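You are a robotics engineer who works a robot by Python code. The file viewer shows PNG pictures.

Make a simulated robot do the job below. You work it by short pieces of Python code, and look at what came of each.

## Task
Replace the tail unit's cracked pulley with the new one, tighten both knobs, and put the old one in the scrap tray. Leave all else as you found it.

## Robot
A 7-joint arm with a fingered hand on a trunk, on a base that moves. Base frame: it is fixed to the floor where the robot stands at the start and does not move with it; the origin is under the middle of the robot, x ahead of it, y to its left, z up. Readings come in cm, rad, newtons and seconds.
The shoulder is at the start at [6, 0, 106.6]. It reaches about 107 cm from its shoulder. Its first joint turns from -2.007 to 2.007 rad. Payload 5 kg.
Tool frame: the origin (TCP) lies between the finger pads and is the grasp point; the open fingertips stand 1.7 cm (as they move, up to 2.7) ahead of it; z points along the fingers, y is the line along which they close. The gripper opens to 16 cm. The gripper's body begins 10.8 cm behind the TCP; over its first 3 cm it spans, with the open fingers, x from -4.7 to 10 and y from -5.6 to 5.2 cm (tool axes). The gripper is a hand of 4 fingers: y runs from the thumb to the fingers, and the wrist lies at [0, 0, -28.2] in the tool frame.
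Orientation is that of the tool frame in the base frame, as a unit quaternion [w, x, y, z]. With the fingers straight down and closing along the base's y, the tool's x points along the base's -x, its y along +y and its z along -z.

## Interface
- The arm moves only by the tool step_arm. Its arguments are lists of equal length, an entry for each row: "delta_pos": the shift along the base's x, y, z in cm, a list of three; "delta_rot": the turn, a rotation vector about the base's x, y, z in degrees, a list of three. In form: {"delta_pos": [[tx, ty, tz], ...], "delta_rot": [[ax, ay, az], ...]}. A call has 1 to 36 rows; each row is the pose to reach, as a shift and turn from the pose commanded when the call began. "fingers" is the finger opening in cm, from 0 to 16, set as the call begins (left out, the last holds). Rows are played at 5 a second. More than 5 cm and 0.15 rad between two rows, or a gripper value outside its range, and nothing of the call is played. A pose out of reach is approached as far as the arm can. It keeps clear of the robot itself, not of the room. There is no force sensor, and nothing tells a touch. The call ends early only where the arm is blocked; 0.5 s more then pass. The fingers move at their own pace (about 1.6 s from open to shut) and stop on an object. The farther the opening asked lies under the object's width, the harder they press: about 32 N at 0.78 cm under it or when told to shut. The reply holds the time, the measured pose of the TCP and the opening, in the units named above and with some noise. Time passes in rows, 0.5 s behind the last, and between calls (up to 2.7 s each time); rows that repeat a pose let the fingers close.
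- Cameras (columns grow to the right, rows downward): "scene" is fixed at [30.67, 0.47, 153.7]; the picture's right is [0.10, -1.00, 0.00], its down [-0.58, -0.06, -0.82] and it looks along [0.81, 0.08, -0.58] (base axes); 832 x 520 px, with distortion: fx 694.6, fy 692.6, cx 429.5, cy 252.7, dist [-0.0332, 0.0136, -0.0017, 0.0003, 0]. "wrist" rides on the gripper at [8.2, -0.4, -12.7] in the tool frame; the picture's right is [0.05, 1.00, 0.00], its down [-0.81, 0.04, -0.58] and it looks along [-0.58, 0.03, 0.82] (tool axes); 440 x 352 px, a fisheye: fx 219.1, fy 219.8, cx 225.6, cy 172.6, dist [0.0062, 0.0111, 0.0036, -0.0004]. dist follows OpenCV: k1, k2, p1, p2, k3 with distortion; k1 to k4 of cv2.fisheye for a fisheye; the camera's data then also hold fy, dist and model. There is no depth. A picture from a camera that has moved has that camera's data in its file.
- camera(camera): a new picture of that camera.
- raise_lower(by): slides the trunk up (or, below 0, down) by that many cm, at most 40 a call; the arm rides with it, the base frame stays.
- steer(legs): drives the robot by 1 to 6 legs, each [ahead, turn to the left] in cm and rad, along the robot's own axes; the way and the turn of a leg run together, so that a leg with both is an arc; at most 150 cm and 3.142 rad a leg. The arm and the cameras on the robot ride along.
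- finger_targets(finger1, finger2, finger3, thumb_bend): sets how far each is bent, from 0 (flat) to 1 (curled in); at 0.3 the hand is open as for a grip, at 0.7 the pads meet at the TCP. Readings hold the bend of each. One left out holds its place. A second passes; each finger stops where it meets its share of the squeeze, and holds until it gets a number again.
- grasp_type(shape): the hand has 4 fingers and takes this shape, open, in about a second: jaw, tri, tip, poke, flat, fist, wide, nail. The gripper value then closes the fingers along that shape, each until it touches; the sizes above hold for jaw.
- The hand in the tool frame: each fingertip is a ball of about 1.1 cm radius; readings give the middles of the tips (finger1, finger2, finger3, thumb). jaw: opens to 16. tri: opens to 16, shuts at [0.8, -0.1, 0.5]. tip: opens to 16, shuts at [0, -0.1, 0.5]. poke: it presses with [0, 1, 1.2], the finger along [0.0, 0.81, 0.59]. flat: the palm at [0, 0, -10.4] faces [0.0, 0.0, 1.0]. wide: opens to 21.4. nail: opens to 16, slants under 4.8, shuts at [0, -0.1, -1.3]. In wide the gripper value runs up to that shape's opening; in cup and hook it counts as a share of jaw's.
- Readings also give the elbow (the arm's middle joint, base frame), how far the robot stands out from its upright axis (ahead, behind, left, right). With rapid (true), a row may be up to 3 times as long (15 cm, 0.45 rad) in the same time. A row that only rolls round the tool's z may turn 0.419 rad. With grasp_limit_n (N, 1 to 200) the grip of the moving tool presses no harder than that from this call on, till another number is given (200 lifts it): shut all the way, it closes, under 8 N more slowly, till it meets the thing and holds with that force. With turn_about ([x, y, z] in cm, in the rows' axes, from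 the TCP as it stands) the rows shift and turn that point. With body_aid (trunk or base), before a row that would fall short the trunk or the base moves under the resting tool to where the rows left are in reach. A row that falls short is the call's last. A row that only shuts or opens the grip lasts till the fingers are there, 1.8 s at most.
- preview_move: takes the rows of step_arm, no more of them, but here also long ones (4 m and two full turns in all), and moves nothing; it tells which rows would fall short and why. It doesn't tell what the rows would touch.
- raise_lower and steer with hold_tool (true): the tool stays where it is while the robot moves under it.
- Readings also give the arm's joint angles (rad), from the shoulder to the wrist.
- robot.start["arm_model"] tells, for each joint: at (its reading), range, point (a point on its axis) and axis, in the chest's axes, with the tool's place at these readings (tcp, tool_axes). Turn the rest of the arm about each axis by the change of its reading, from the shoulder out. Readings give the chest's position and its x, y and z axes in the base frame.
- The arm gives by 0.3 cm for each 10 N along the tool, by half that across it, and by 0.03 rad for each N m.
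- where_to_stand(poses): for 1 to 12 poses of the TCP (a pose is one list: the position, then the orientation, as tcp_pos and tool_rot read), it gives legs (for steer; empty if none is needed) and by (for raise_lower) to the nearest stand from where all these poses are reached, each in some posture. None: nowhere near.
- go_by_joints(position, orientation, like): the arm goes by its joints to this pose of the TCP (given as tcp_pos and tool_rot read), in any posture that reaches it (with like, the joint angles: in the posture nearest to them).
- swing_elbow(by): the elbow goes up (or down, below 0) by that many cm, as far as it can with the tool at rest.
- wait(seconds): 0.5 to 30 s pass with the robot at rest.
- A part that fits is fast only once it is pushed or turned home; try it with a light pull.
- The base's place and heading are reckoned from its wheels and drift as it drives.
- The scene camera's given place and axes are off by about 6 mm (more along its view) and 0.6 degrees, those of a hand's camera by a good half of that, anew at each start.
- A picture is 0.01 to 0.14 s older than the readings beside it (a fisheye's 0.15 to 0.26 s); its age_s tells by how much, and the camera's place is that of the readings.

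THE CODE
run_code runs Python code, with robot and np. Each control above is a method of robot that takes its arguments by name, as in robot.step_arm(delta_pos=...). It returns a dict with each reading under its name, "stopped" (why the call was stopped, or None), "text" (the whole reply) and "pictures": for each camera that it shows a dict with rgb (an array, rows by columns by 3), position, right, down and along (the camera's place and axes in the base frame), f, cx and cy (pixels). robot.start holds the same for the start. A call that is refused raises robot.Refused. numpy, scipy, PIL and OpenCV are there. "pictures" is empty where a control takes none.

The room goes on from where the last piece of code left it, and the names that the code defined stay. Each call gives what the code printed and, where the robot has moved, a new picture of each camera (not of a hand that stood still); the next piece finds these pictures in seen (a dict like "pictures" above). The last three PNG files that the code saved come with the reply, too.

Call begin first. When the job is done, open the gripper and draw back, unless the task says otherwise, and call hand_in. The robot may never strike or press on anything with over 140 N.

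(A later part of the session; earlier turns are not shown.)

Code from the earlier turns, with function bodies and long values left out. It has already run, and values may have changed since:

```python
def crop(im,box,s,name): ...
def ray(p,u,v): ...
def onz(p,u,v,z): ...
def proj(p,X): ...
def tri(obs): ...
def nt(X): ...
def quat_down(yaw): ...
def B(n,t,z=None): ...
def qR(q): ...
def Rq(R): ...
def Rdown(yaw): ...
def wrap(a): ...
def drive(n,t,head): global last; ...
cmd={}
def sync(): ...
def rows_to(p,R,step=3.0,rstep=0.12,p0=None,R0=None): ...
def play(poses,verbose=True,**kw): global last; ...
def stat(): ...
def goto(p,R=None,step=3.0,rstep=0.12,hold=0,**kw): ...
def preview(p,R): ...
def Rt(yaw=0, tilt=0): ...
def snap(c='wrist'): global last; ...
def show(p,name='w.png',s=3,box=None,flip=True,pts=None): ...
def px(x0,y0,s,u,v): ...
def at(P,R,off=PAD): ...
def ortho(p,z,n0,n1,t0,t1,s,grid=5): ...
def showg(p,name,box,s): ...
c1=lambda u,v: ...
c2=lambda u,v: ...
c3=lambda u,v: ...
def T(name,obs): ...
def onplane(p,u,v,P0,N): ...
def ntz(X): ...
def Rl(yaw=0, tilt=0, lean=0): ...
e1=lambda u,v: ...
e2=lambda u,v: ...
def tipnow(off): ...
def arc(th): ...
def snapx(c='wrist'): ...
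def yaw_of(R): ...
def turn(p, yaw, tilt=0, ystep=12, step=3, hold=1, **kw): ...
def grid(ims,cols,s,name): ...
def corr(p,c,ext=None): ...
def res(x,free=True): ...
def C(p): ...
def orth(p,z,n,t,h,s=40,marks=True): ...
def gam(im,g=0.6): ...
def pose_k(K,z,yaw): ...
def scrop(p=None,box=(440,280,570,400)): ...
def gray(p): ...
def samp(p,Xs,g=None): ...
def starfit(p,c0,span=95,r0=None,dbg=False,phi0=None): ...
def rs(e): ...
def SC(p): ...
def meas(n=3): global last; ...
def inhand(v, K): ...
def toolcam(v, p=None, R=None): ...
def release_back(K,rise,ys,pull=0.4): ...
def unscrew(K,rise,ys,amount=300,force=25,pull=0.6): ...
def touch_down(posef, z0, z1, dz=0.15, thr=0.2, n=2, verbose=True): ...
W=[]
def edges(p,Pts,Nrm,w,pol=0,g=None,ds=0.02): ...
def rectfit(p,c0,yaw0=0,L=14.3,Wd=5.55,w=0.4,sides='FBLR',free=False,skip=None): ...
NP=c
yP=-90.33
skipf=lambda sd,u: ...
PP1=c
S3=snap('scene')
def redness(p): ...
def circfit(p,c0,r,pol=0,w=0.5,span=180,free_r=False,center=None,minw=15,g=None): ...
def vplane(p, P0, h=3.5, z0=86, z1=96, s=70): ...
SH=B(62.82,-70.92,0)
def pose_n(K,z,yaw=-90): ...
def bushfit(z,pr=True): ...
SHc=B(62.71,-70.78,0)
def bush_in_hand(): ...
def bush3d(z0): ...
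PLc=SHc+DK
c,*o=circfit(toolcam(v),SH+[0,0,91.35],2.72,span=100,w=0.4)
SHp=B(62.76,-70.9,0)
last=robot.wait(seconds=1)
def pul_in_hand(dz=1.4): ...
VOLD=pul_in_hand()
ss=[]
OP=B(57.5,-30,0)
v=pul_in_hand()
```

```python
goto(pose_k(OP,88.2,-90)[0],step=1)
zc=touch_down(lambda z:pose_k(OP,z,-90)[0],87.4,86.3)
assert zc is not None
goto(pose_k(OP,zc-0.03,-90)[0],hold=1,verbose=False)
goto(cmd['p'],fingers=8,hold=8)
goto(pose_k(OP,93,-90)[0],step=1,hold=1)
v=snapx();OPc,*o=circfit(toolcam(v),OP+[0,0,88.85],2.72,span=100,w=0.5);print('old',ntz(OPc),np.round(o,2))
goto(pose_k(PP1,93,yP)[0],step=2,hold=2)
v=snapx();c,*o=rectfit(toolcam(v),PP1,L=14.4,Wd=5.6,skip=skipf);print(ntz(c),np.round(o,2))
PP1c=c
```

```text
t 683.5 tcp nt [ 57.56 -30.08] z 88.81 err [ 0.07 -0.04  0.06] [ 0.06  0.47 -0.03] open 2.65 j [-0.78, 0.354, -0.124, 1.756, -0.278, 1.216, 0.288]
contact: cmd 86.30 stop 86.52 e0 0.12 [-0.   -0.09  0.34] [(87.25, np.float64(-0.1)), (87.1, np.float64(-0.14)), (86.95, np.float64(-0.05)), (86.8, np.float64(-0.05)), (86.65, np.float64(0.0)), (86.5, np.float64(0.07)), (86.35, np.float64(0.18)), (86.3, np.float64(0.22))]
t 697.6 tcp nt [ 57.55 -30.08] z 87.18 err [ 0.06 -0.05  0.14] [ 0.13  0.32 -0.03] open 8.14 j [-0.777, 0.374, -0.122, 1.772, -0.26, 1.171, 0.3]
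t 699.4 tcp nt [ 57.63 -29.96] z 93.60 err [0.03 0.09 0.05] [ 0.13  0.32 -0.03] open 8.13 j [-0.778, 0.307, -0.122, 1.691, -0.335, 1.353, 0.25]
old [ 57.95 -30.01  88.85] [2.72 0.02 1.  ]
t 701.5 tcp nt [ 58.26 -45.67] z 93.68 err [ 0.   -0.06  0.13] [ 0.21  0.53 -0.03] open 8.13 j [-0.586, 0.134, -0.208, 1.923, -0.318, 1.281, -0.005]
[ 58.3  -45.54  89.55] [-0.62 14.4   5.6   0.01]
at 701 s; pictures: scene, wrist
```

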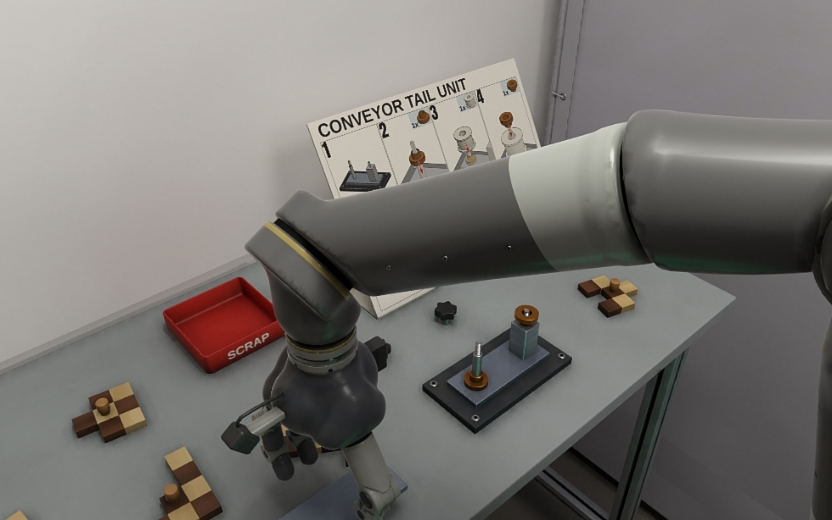

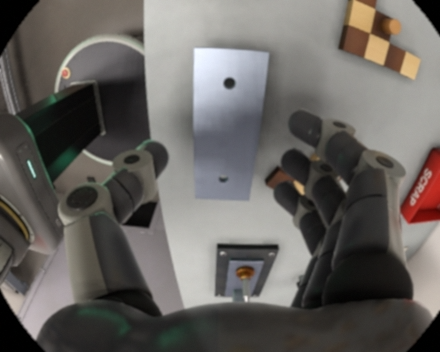

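```python
yP=-90.45
goto(pose_k(PP1c+B(0.02,-0.07,0),89.05,yP)[0],Rt(yP,0),step=0.8,hold=1,fingers=7.6);cmd['yaw']=yP
goto(cmd['p'],fingers=4.9,grasp_limit_n=25,hold=7);print(last['fingertips'])
def plate_in_hand(pr=True):
    v=snapx();c,*o=rectfit(toolcam(v),cmd['p']+[0,0,-0.05],yaw0=cmd['yaw']+90,L=14.4,Wd=5.6,skip=skipf);loc=cmd['R'].inv().apply(c-cmd['p'])
    v['loc']=loc;v['dyaw']=o[0]-(cmd['yaw']+90)
    if pr: print('plate',ntz(c),'tool',loc,'dyaw %.2f'%v['dyaw'],np.round(o[-1],3))
    return v
v=plate_in_hand()
goto(cmd['p']+[0,0,1.5],step=0.3,hold=1);v=plate_in_hand()
tgt=OPc+B(0.02,-0.07,0)
goto(pose_k(tgt,90.6,yP)[0],step=1.2,hold=1);v=plate_in_hand()
zc=touch_down(lambda z:pose_k(tgt,z,yP)[0],89.6,88.4)
assert zc is not None
goto(pose_k(tgt,zc-0.03,yP)[0],hold=1,verbose=False);ZP2=zc
goto(cmd['p'],fingers=7.8,hold=4)
goto(pose_k(tgt,93,yP)[0],step=1,hold=1)
v=snapx();PP2,*o=rectfit(toolcam(v),[tgt[0],tgt[1],zc+0.5],L=14.4,Wd=5.6,skip=skipf);print(ntz(PP2),np.round(o,2))
turn(pose_k(NP,93,-90)[0],-90,step=2,hold=2)
v=snapx();NPc,*o=circfit(toolcam(v),[NP[0],NP[1],88.8],2.7,span=100,w=0.6);print('new',ntz(NPc),np.round(o,2))
```

```text
t 702.9 tcp nt [ 58.44 -45.7 ] z 89.62 err [ 0.12 -0.01  0.02] [ 0.02  0.36 -0.09] open 7.53 j [-0.579, 0.182, -0.202, 1.974, -0.269, 1.166, 0.031]
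t 705.2 tcp nt [ 58.47 -45.69] z 89.64 err [0.13 0.01 0.04] [ 0.09  0.21 -0.09] open 5.12 j [-0.581, 0.18, -0.202, 1.976, -0.269, 1.164, 0.033]
[[3.0, 3.71, 0.54], [-0.05, 3.66, 0.62], [-3.0, 3.7, 0.69], [0.06, -3.87, 0.41]]
plate [ 58.32 -45.51  89.55] tool [ 0.09 -0.05  0.05] dyaw -0.07 0.031
t 706.8 tcp nt [ 58.3  -45.65] z 91.27 err [-0.02 -0.08  0.17] [ 0.02  0.36 -0.09] open 5.12 j [-0.581, 0.161, -0.202, 1.957, -0.29, 1.21, 0.023]
plate [ 58.32 -45.42  91.05] tool [ 0.19 -0.05  0.05] dyaw -0.17 0.031
t 709.8 tcp nt [ 57.97 -30.09] z 91.24 err [-0.03 -0.05  0.09] [ 0.02  0.36 -0.09] open 5.12 j [-0.787, 0.34, -0.14, 1.712, -0.3, 1.288, 0.265]
plate [ 57.96 -30.    91.1 ] tool [ 0.08 -0.05  0.05] dyaw -0.09 0.029
contact: cmd 88.70 stop 88.95 e0 0.12 [-0.02 -0.13  0.37] [(89.45, np.float64(0.04)), (89.3, np.float64(-0.05)), (89.15, np.float64(0.03)), (89.0, np.float64(0.06)), (88.85, np.float64(0.19)), (88.7, np.float64(0.25))]
t 720.7 tcp nt [ 57.99 -30.12] z 89.54 err [ 0.01 -0.05  0.08] [ 0.02  0.36 -0.09] open 7.67 j [-0.784, 0.356, -0.136, 1.733, -0.283, 1.243, 0.279]
t 722.3 tcp nt [ 57.99 -30.14] z 93.63 err [ 0.02 -0.07  0.08] [ 0.02  0.36 -0.09] open 7.67 j [-0.784, 0.318, -0.136, 1.679, -0.33, 1.358, 0.246]
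[ 58.01 -29.95  89.45] [-0.57 14.4   5.6   0.02]
t 724.3 tcp nt [ 58.25 -45.53] z 93.64 err [0.01 0.03 0.09] [ 0.11 -0.04 -0.03] open 7.68 j [-0.602, 0.133, -0.218, 1.927, -0.321, 1.274, 0.003]
new [ 58.16 -45.64  88.8 ] [2.7  0.02 1.  ]
at 724 s; pictures: scene, wrist
```

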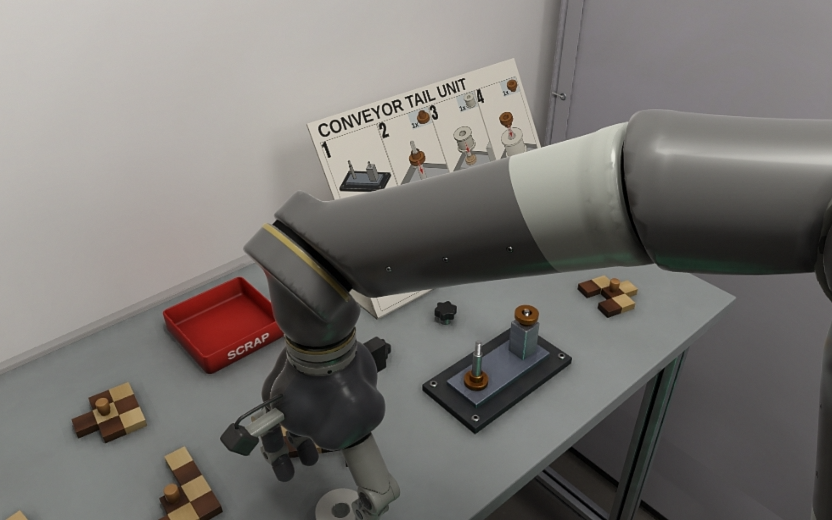

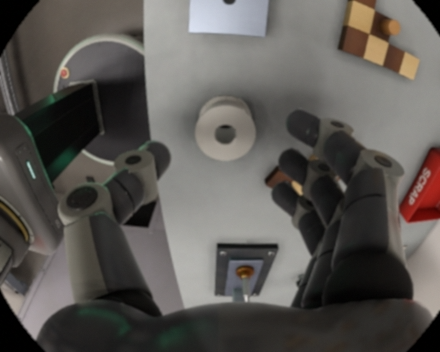

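```python
goto(pose_k(NPc+B(0,0.08,0),86.7,-90)[0],step=1,hold=1,fingers=7.2)
v=pul_in_hand(1.45)
goto(cmd['p'],fingers=0,grasp_limit_n=12,hold=8);last=robot.wait(seconds=1);print(last['fingertips'])
v=pul_in_hand(1.45)
goto(cmd['p']+[0,0,1],step=0.3,hold=1);v=pul_in_hand(1.45)
goto(pose_k(NPc,97.6,-90)[0],step=1.2)
goto(pose_k(SHp,97.6,-90)[0],step=1.5,hold=2);VN=pul_in_hand(1.45);print(last['fingertips'],meas())
grid([VOLD['rgb'][90:240,140:320],VN['rgb'][90:240,140:320]],2,4,'w.png');S=snap('scene');grid([gam(scrop(S,box=(435,280,525,410)))],1,8,'s.png')
```

```text
t 726.1 tcp nt [ 58.23 -45.66] z 87.36 err [ 0.08 -0.05  0.11] [ 0.06 -0.15 -0.03] open 7.17 j [-0.588, 0.208, -0.208, 2.011, -0.239, 1.086, 0.049]
pulley [ 58.17 -45.49  88.7 ] tool [ 0.07 -0.04 -1.45] [2.72 0.04 1.  ]
t 729.3 tcp nt [ 58.23 -45.67] z 87.37 err [ 0.09 -0.05  0.12] [ 0.06 -0.15 -0.03] open 2.93 j [-0.588, 0.206, -0.208, 2.012, -0.239, 1.084, 0.049]
[[2.9, 0.78, 0.61], [0.01, 3.13, 0.58], [-3.01, 1.2, 0.56], [-0.02, -3.33, 0.39]]
pulley [ 58.15 -45.69  88.7 ] tool [-0.13 -0.06 -1.45] [2.72 0.02 1.  ]
t 731.7 tcp nt [ 58.25 -45.6 ] z 88.28 err [0.06 0.01 0.03] [ 0.06 -0.15 -0.03] open 2.83 j [-0.59, 0.192, -0.208, 2.0, -0.253, 1.114, 0.044]
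pulley [ 58.14 -45.7   89.7 ] tool [-0.14 -0.07 -1.45] [2.72 0.02 1.  ]
t 734.0 tcp nt [ 58.32 -45.65] z 98.23 err [0.08 0.07 0.08] [ 0.17 -0.19 -0.03] open 2.83 j [-0.588, 0.091, -0.199, 1.854, -0.386, 1.417, -0.035]
t 738.2 tcp nt [ 62.86 -71.15] z 98.25 err [ 0.21 -0.14  0.1 ] [ 0.11 -0.04 -0.03] open 2.82 j [-0.223, 0.152, -0.426, 1.792, -0.342, 1.433, -0.644]
pulley [ 62.73 -71.06  99.6 ] tool [-0.16 -0.08 -1.45] [2.72 0.02 1.  ]
[[2.9, 0.78, 0.61], [0.01, 3.13, 0.58], [-3.03, 1.12, 0.55], [-0.02, -3.33, 0.39]] [ 0.04 -0.23  0.11]
at 739 s; pictures: scene, wrist, w.png, s.png
```

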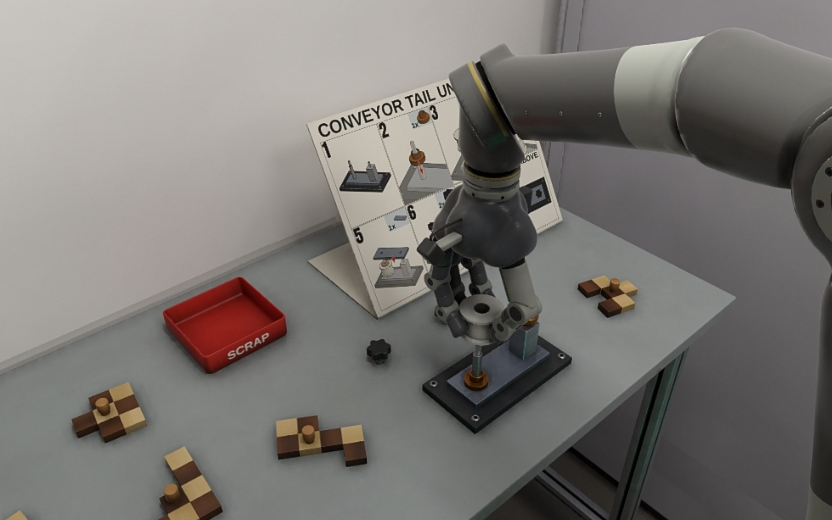

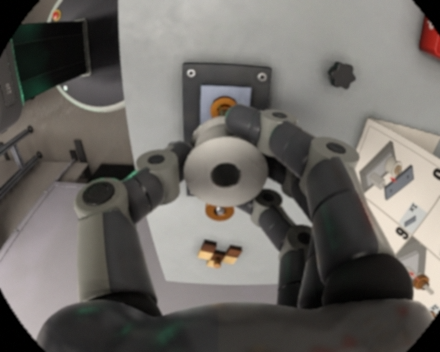

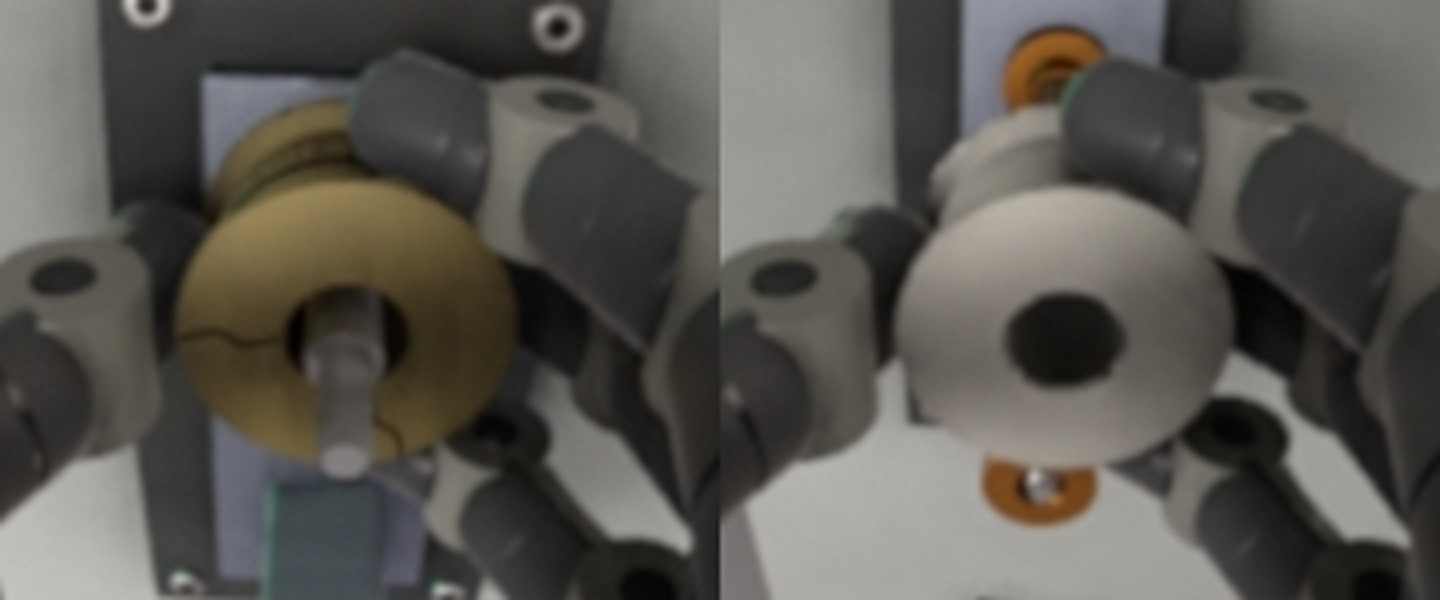

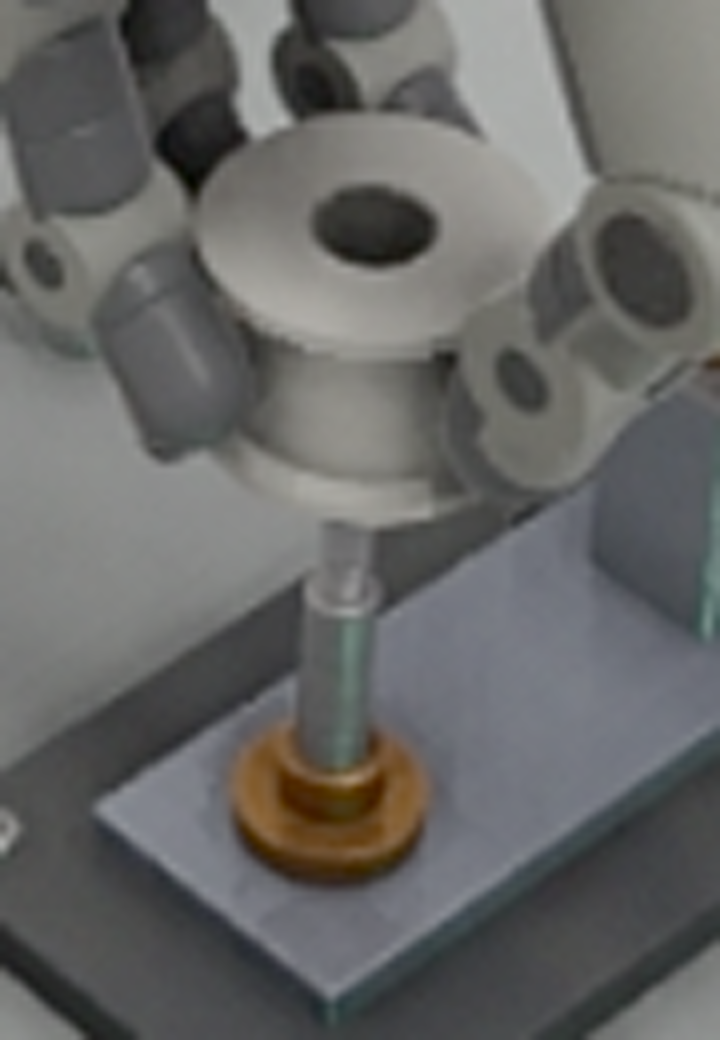

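```python
SHn=SHp+B(0.07,0.05,0)
goto(pose_k(SHn+B(0,0.1,0),96.8,-90)[0],step=0.3,hold=1);print(meas(2))
for z in (95.5,93.8,92,90.9):
    goto(pose_k(SHn,z,-90)[0],step=0.3,hold=1,verbose=False);e=meas(3);print(z,e)
    if e[2]>0.35:break
v=pul_in_hand(1.45)
grid([VOLD['rgb'][90:240,140:320],v['rgb'][90:240,140:320]],2,4,'w.png');S=snap('scene');grid([gam(scrop(S,box=(435,310,525,410)))],1,8,'s.png')
```

```text
t 740.1 tcp nt [ 62.96 -70.75] z 97.36 err [0.05 0.06 0.01] [ 0.11 -0.04 -0.03] open 2.71 j [-0.225, 0.157, -0.422, 1.806, -0.332, 1.41, -0.632]
[ 0.08 -0.    0.03]
95.5 [ 0.02 -0.1   0.11]
93.8 [ 0.04 -0.04  0.13]
92 [ 0.07 -0.01  0.3 ]
90.9 [ 0.16 -0.    0.11]
pulley [ 62.8 -71.   92.9] tool [-0.15 -0.08 -1.45] [2.72 0.   1.  ]
at 750 s; pictures: scene, wrist, w.png, s.png
```

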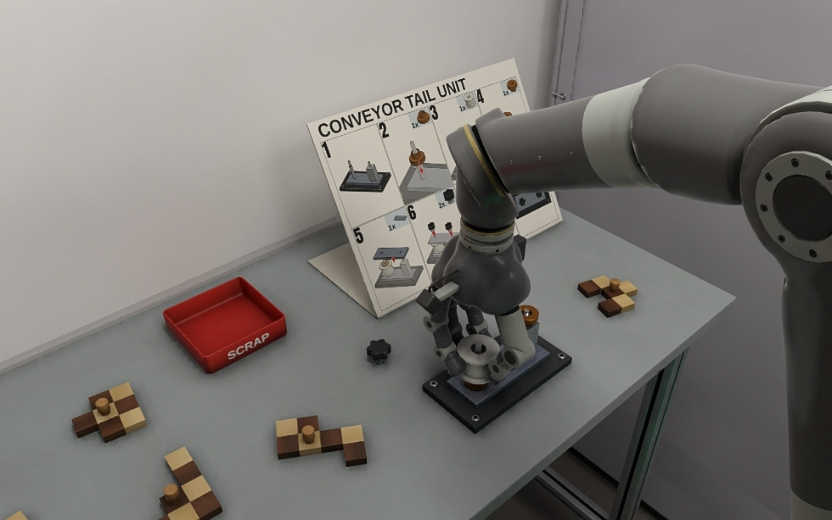

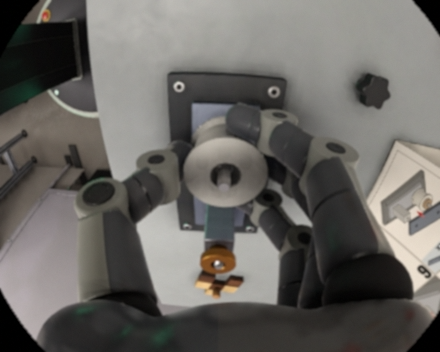

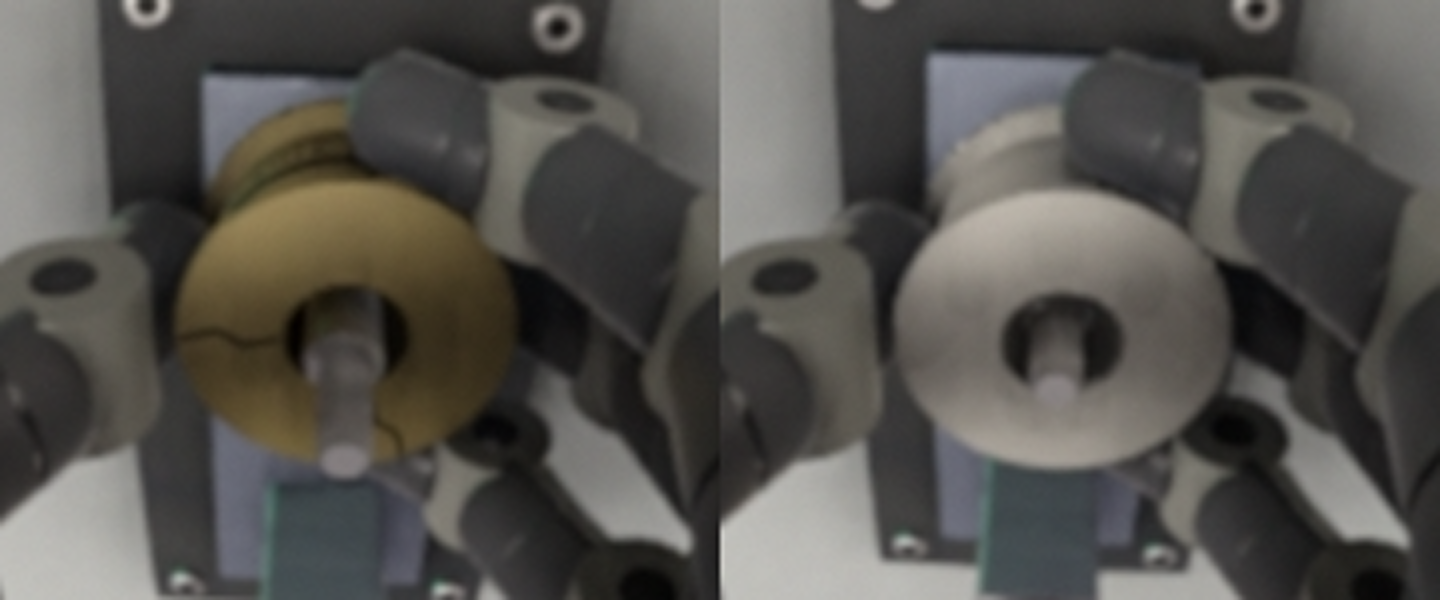

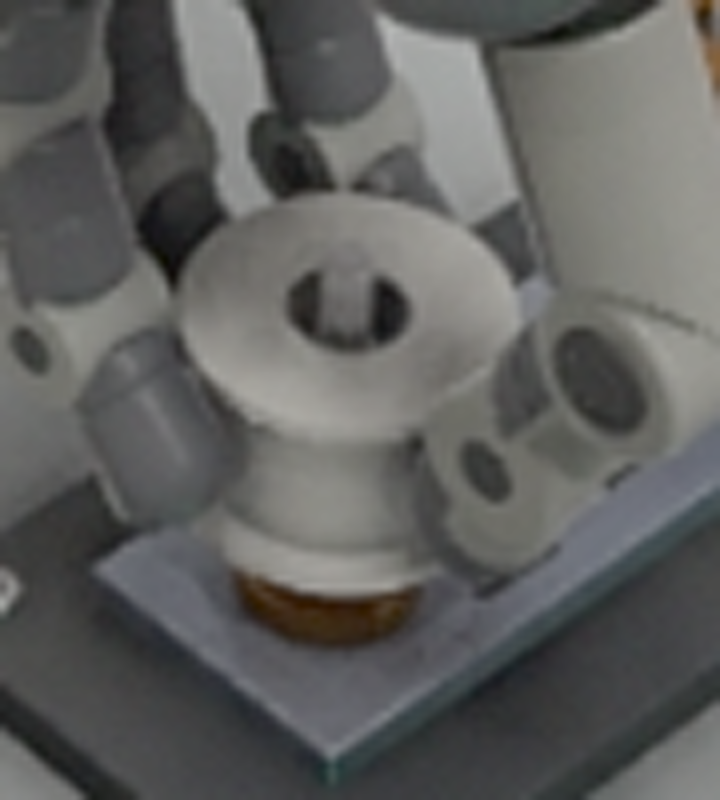

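```python
def studfit(p,P0,z=94.25): 
    return circfit(p,np.array([P0[0],P0[1],z]),0.36,w=0.3,span=110,minw=5)
print('ref stud',ntz(onz(toolcam(VOLD),*px(140,90,4,345,459),94.25)),'bore',ntz(circfit(toolcam(VOLD),SHp+[0,0,91.35],2.72,span=100)[0]))
print('now stud',ntz(onz(toolcam(v),*px(140,90,4,1055-720,389),94.25)),'bore',ntz(circfit(toolcam(v),SHn+[0,0,92.95],0.9,pol=1,span=180,minw=40)[0]))
for z in (92.8,92.95,93.1):
    print(z,'scene bore',ntz(circfit(SC(S),SHn+[0,0,z],2.72,span=70,center=20)[0]),ntz(onz(SC(S),*px(435,310,8,349,307),z)),'wrist',ntz(circfit(toolcam(v),SHn+[0,0,z],2.72,span=100)[0]))
print('scene old',ntz(circfit(SC(S3),SHn+[0,0,91.35],2.72,span=70,center=20)[0]))
```

```text
ref stud [ 62.74 -70.8   94.25] bore [ 62.79 -70.95  91.35]
now stud [ 62.68 -70.81  94.25] bore [ 62.79 -70.94  92.95]
92.8 scene bore [ 63.06 -71.16  92.8 ] [ 63.08 -71.2   92.8 ] wrist [ 62.8  -71.11  92.8 ]
92.95 scene bore [ 62.95 -71.03  92.95] [ 62.97 -71.09  92.95] wrist [ 62.8  -70.95  92.95]
93.1 scene bore [ 62.84 -70.91  93.1 ] [ 62.87 -70.97  93.1 ] wrist [ 62.79 -70.8   93.1 ]
scene old [ 62.91 -70.95  91.35]
at 750 s; pictures: none, as the robot has not moved
```

```python
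SHn=SHn+B(-0.1,0.0,0)
zc=touch_down(lambda z:pose_k(SHn,z,-90)[0],90.75,88.9,dz=0.15,thr=0.22)
v=pul_in_hand(1.45);print(last['fingertips'])
grid([VOLD['rgb'][90:240,140:320],v['rgb'][90:240,140:320]],2,4,'w.png');S=snap('scene');grid([gam(scrop(S,box=(435,310,525,410)))],1,8,'s.png')
```

```text
contact: cmd 90.00 stop 90.38 e0 0.09 [ 0.04 -0.06  0.47] [(90.6, np.float64(0.05)), (90.45, np.float64(0.08)), (90.3, np.float64(0.02)), (90.15, np.float64(0.12)), (90.0, np.float64(0.38))]
pulley [ 62.69 -71.07  92.  ] tool [-0.22 -0.09 -1.45] [2.72 0.02 1.  ]
[[2.99, 0.8, 0.57], [-0.04, 3.02, 0.54], [-3.03, 1.12, 0.55], [-0.02, -3.33, 0.39]]
at 756 s; pictures: scene, wrist, w.png, s.png
```

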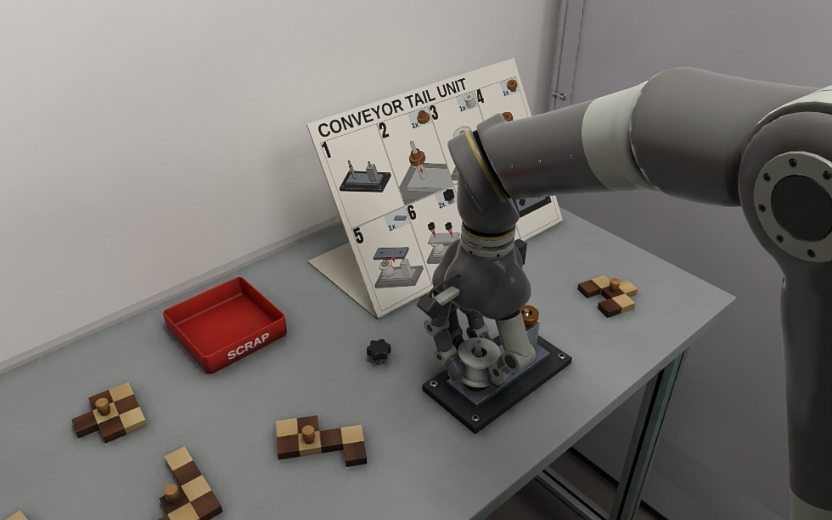

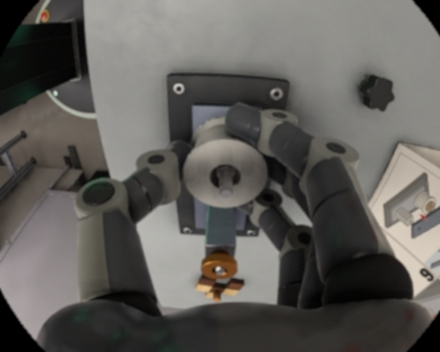

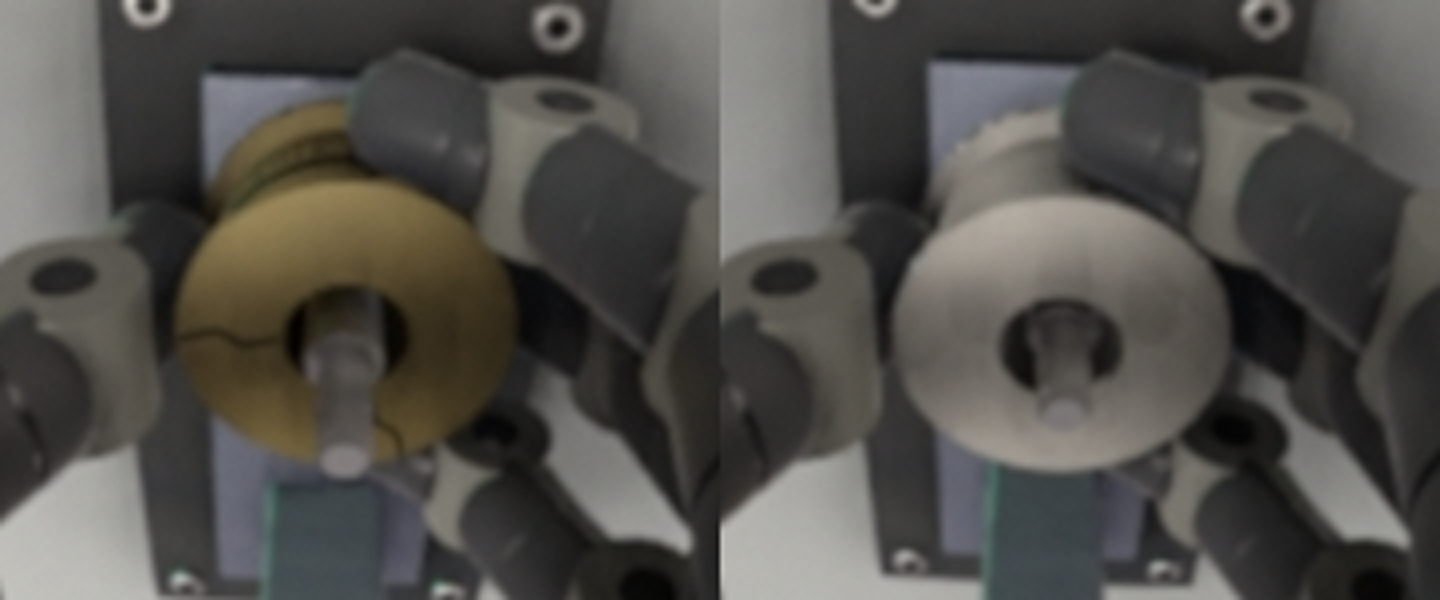

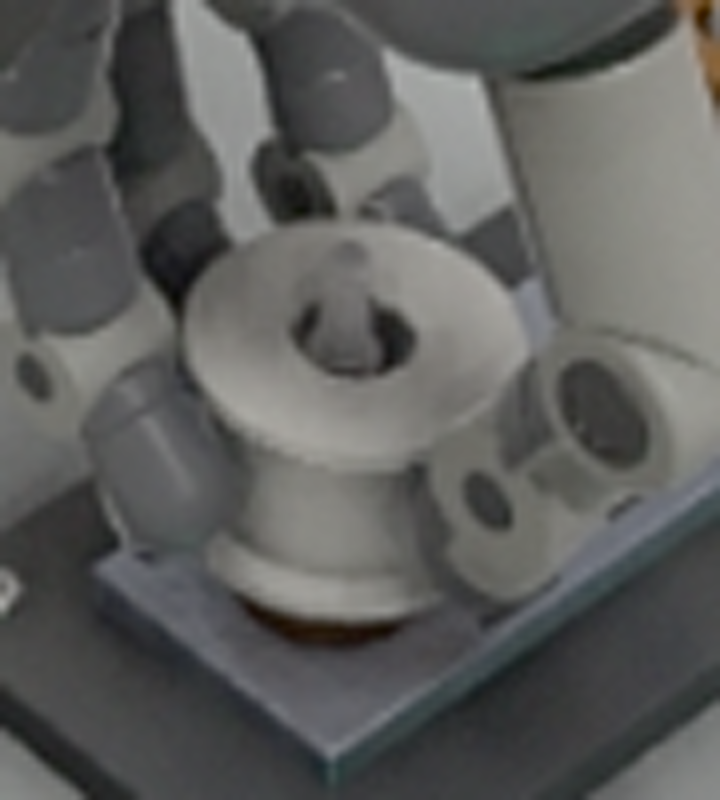

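```python
goto(pose_k(SHn,90.8,-90)[0],step=0.3,verbose=False)
SHn=SHn+B(0.0,0.2,0)
zc=touch_down(lambda z:pose_k(SHn,z,-90)[0],90.6,88.9,dz=0.15,thr=0.22)
v=pul_in_hand(1.45);print(last['fingertips'])
grid([VOLD['rgb'][90:240,140:320],v['rgb'][90:240,140:320]],2,4,'w.png');S=snap('scene');grid([gam(scrop(S,box=(435,310,525,410)))],1,8,'s.png')
```

```text
contact: cmd 89.25 stop 89.50 e0 0.04 [ 0.1  -0.12  0.29] [(90.45, np.float64(0.03)), (90.3, np.float64(0.08)), (90.15, np.float64(0.06)), (90.0, np.float64(0.01)), (89.85, np.float64(0.04)), (89.7, np.float64(0.05)), (89.55, np.float64(0.11)), (89.4, np.float64(0.12)), (89.25, np.float64(0.25))]
pulley [ 62.72 -70.81  91.25] tool [-0.16 -0.06 -1.45] [2.72 0.02 1.  ]
[[3.02, 0.81, 0.61], [0.04, 3.17, 0.57], [-2.97, 1.12, 0.61], [-0.02, -3.33, 0.39]]
at 769 s; pictures: scene, wrist, w.png, s.png
```

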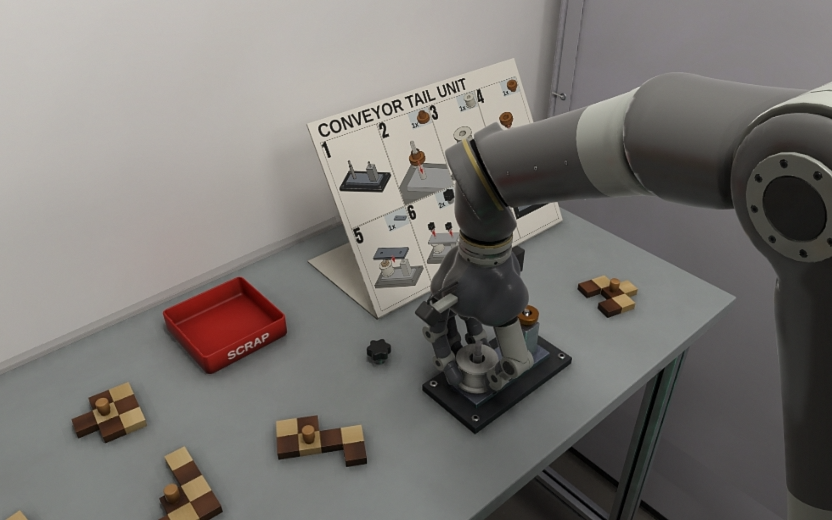

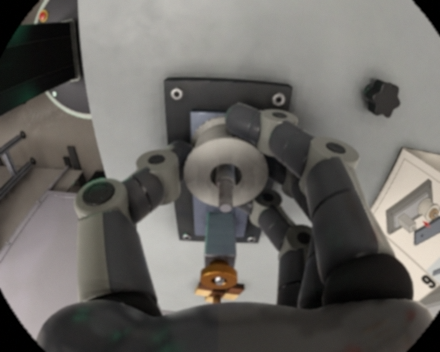

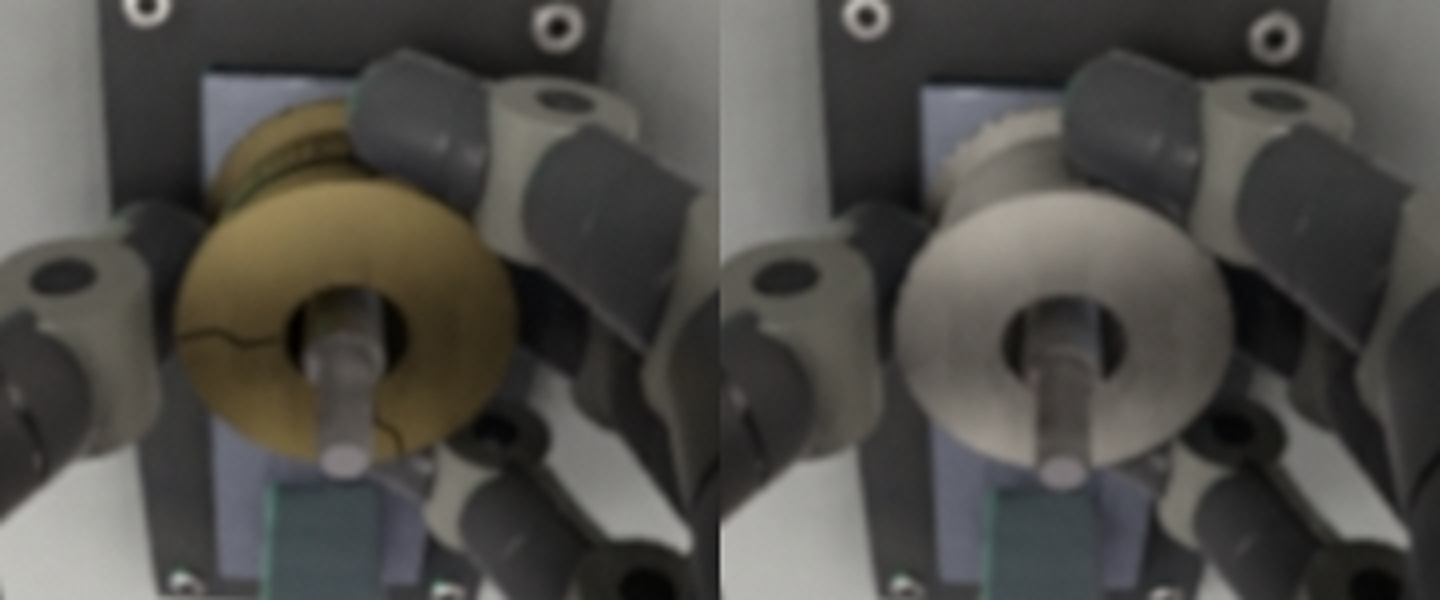

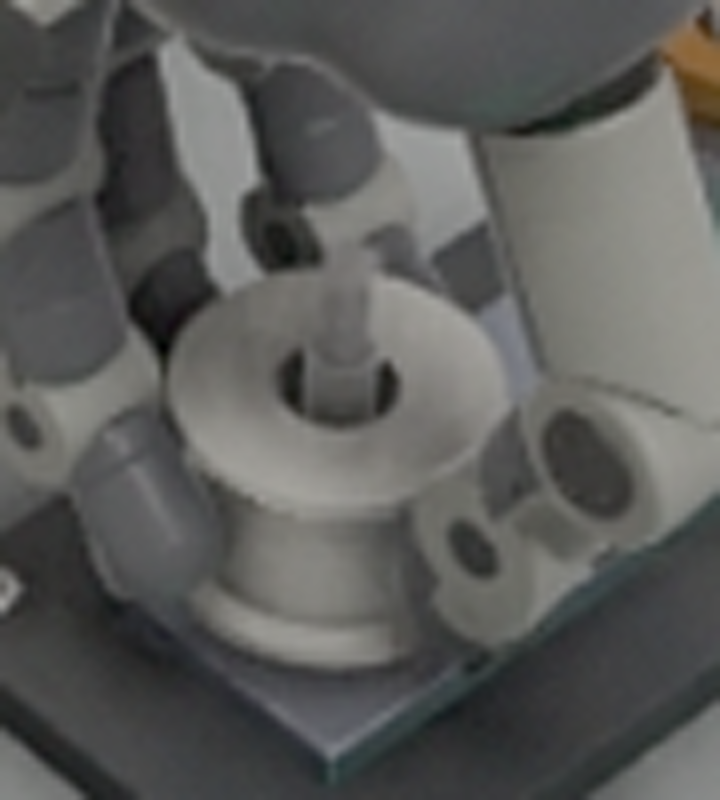

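```python
goto(pose_k(SHn,89.45,-90)[0],hold=1,verbose=False)
goto(cmd['p'],fingers=8,hold=8)
goto(pose_k(SHn,95,-90)[0],step=1,hold=1)
v=snapx();c,*o=circfit(toolcam(v),SH+[0,0,91.35],2.72,span=100,w=0.4);print('pulley',ntz(c),np.round(o,2))
goto(pose_n(PLc,100),step=2)
S4=snap('scene');c,*o=circfit(SC(S4),SH+[0,0,91.35],2.72,span=70,center=20);print('scene pulley',ntz(c))
last=robot.grasp_type(shape='nail')
goto(cmd['p'],fingers=4.3,hold=10);print(last['fingertips'],last['opening'])
goto(pose_n(PLc,95.2),step=1,hold=2);v=bushfit(94.1)
goto(pose_n(PLc,93.25),step=0.5,hold=2);v=bushfit(94.1);print(meas())
grid([v['rgb'][90:220,160:300]],1,6,'w.png');grid([gam(scrop(S4,box=(435,290,565,410)))],1,8,'s.png')
```

```text
t 772.2 tcp nt [ 62.88 -70.77] z 90.08 err [ 0.15 -0.01  0.08] [ 0.15  0.06 -0.03] open 8.06 j [-0.26, 0.232, -0.468, 1.92, -0.202, 1.19, -0.602]
t 773.8 tcp nt [ 62.8 -70.7] z 95.70 err [ 0.05 -0.02  0.15] [ 0.21 -0.09 -0.03] open 8.06 j [-0.267, 0.169, -0.468, 1.841, -0.297, 1.354, -0.625]
pulley [ 62.76 -71.02  91.35] [2.72 0.04 1.  ]
t 775.3 tcp nt [ 62.95 -79.77] z 100.12 err [0.17 0.09 0.12] [ 0.3   0.13 -0.03] open 8.06 j [-0.119, 0.208, -0.527, 1.688, -0.33, 1.517, -0.885]
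scene pulley [ 62.93 -70.91  91.35]
t 781.0 tcp nt [ 62.95 -79.75] z 100.12 err [0.16 0.11 0.12] [ 0.15  0.06 -0.03] open 4.1 j [-0.12, 0.206, -0.527, 1.688, -0.332, 1.515, -0.883]
[[3.03, 12.41, -1.52], [-0.07, 3.23, -1.21], [-3.06, 12.35, -1.53], [0.01, -3.43, -1.41]] 4.1
t 782.5 tcp nt [ 62.84 -79.64] z 95.11 err [ 0.    0.11 -0.09] [ 0.15  0.06 -0.03] open 4.1 j [-0.112, 0.239, -0.517, 1.775, -0.258, 1.368, -0.845]
bush [ 62.64 -79.72  94.1 ] tool [-0.01 -0.12  1.1 ] [1.6  0.02 1.  ]
t 783.9 tcp nt [ 62.82 -79.78] z 93.42 err [ 0.09 -0.01  0.17] [ 0.15  0.06 -0.03] open 4.1 j [-0.105, 0.257, -0.511, 1.806, -0.227, 1.312, -0.834]
bush [ 62.67 -79.61  94.1 ] tool [ 0.1  -0.09 -0.85] [1.6  0.02 1.  ]
[ 0.06 -0.07  0.17]
at 785 s; pictures: scene, wrist, w.png, s.png
```

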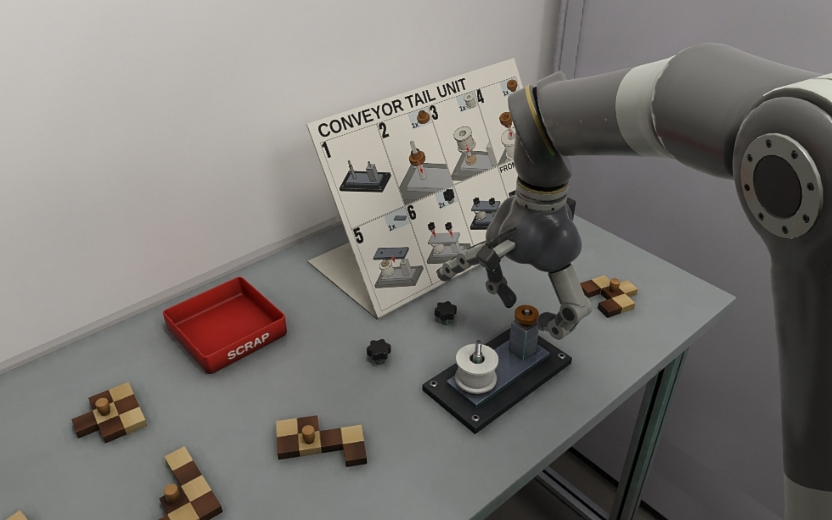

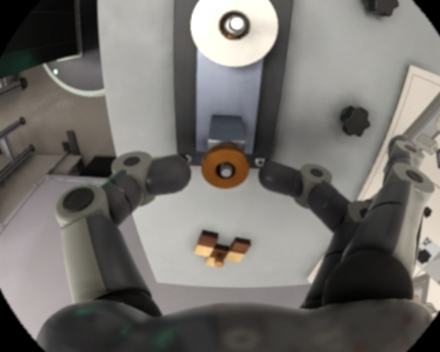

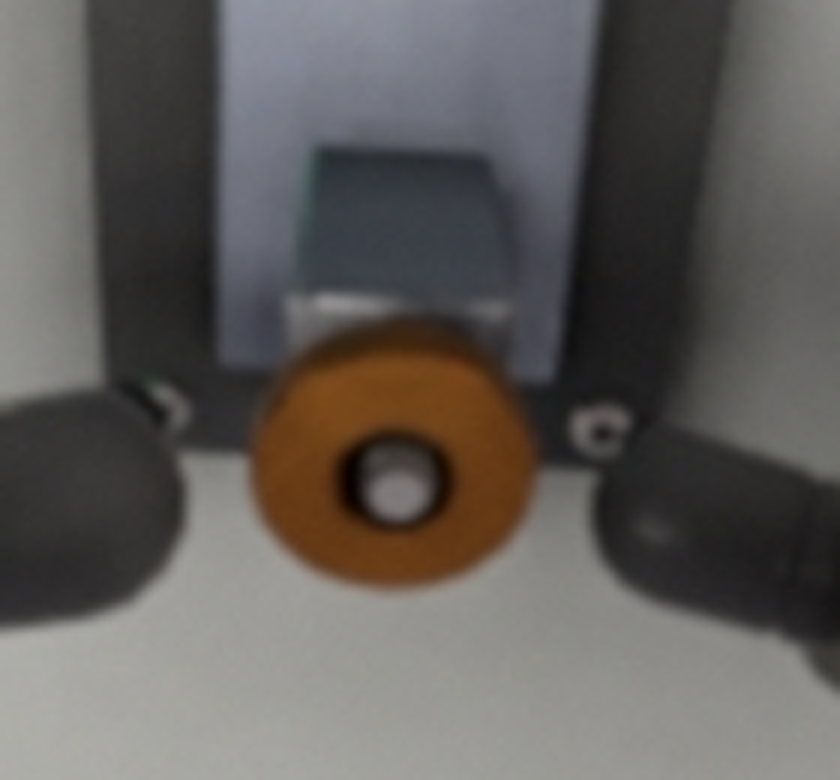

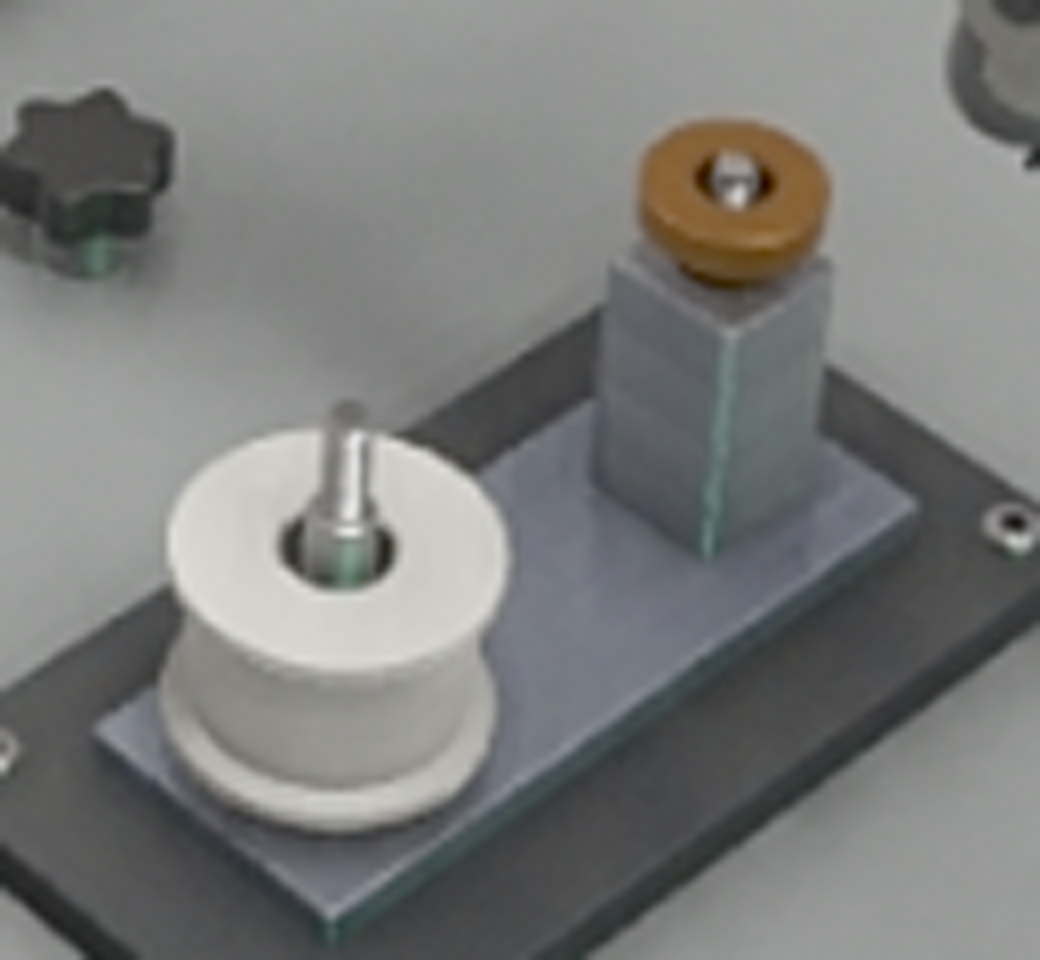

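```python
goto(pose_n(PLc+B(0.03,0,0),93.12),hold=1,verbose=False)
goto(cmd['p'],fingers=0,grasp_limit_n=12,hold=8);print(last['fingertips'][1::2],meas())
v0=bush_in_hand()
goto(cmd['p']+[0,0,1.0],step=0.1,hold=1,verbose=False);print(last['fingertips'][1::2]);v1=bush_in_hand()
p0=cmd['p'].copy();R=cmd['R']
play([(p0+[0,0,d],R) for d in (0.4,0,0.4,0,0.4,0,0)])
last=robot.wait(seconds=4);print(last['fingertips'][1::2]);v2=bush_in_hand();bush3d(94.8)
grid([v['rgb'][110:220,170:290] for v in (v0,v1,v2)],3,4,'w.png');S=snap('scene');grid([gam(scrop(S,box=(490,265,570,365)))],1,9,'s.png')
```

```text
t 788.1 tcp nt [ 62.76 -79.62] z 93.44 err [-0.09  0.04  0.32] [ 0.11 -0.04 -0.03] open 2.32 j [-0.105, 0.257, -0.511, 1.805, -0.227, 1.312, -0.834]
[[0.0, 2.16, -1.19], [-0.02, -2.68, -1.36]] [-0.03  0.09  0.32]
bush [ 62.57 -79.55  94.12] tool [ 0.16 -0.22 -1.  ] [1.6  0.02 1.  ]
[[-0.02, 2.04, -1.18], [-0.02, -2.62, -1.29]]
bush [ 62.59 -79.4   95.12] tool [ 0.31 -0.2  -1.  ] [1.6  0.02 1.  ]
t 792.8 tcp nt [ 62.84 -79.76] z 94.14 err [ 0.07 -0.    0.02] [ 0.15  0.06 -0.03] open 2.08 j [-0.105, 0.25, -0.51, 1.791, -0.241, 1.337, -0.838]
[[-0.02, 2.04, -1.18], [-0.02, -2.62, -1.29]]
bush [ 62.59 -79.39  95.12] tool [ 0.32 -0.2  -1.  ] [1.6  0.02 1.  ]
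bush3d 0.08 [ 62.58 -79.49  95.  ] [ 62.54 -79.56  95.  ] above tcp 0.88
at 797 s; pictures: scene, wrist, w.png, s.png
```

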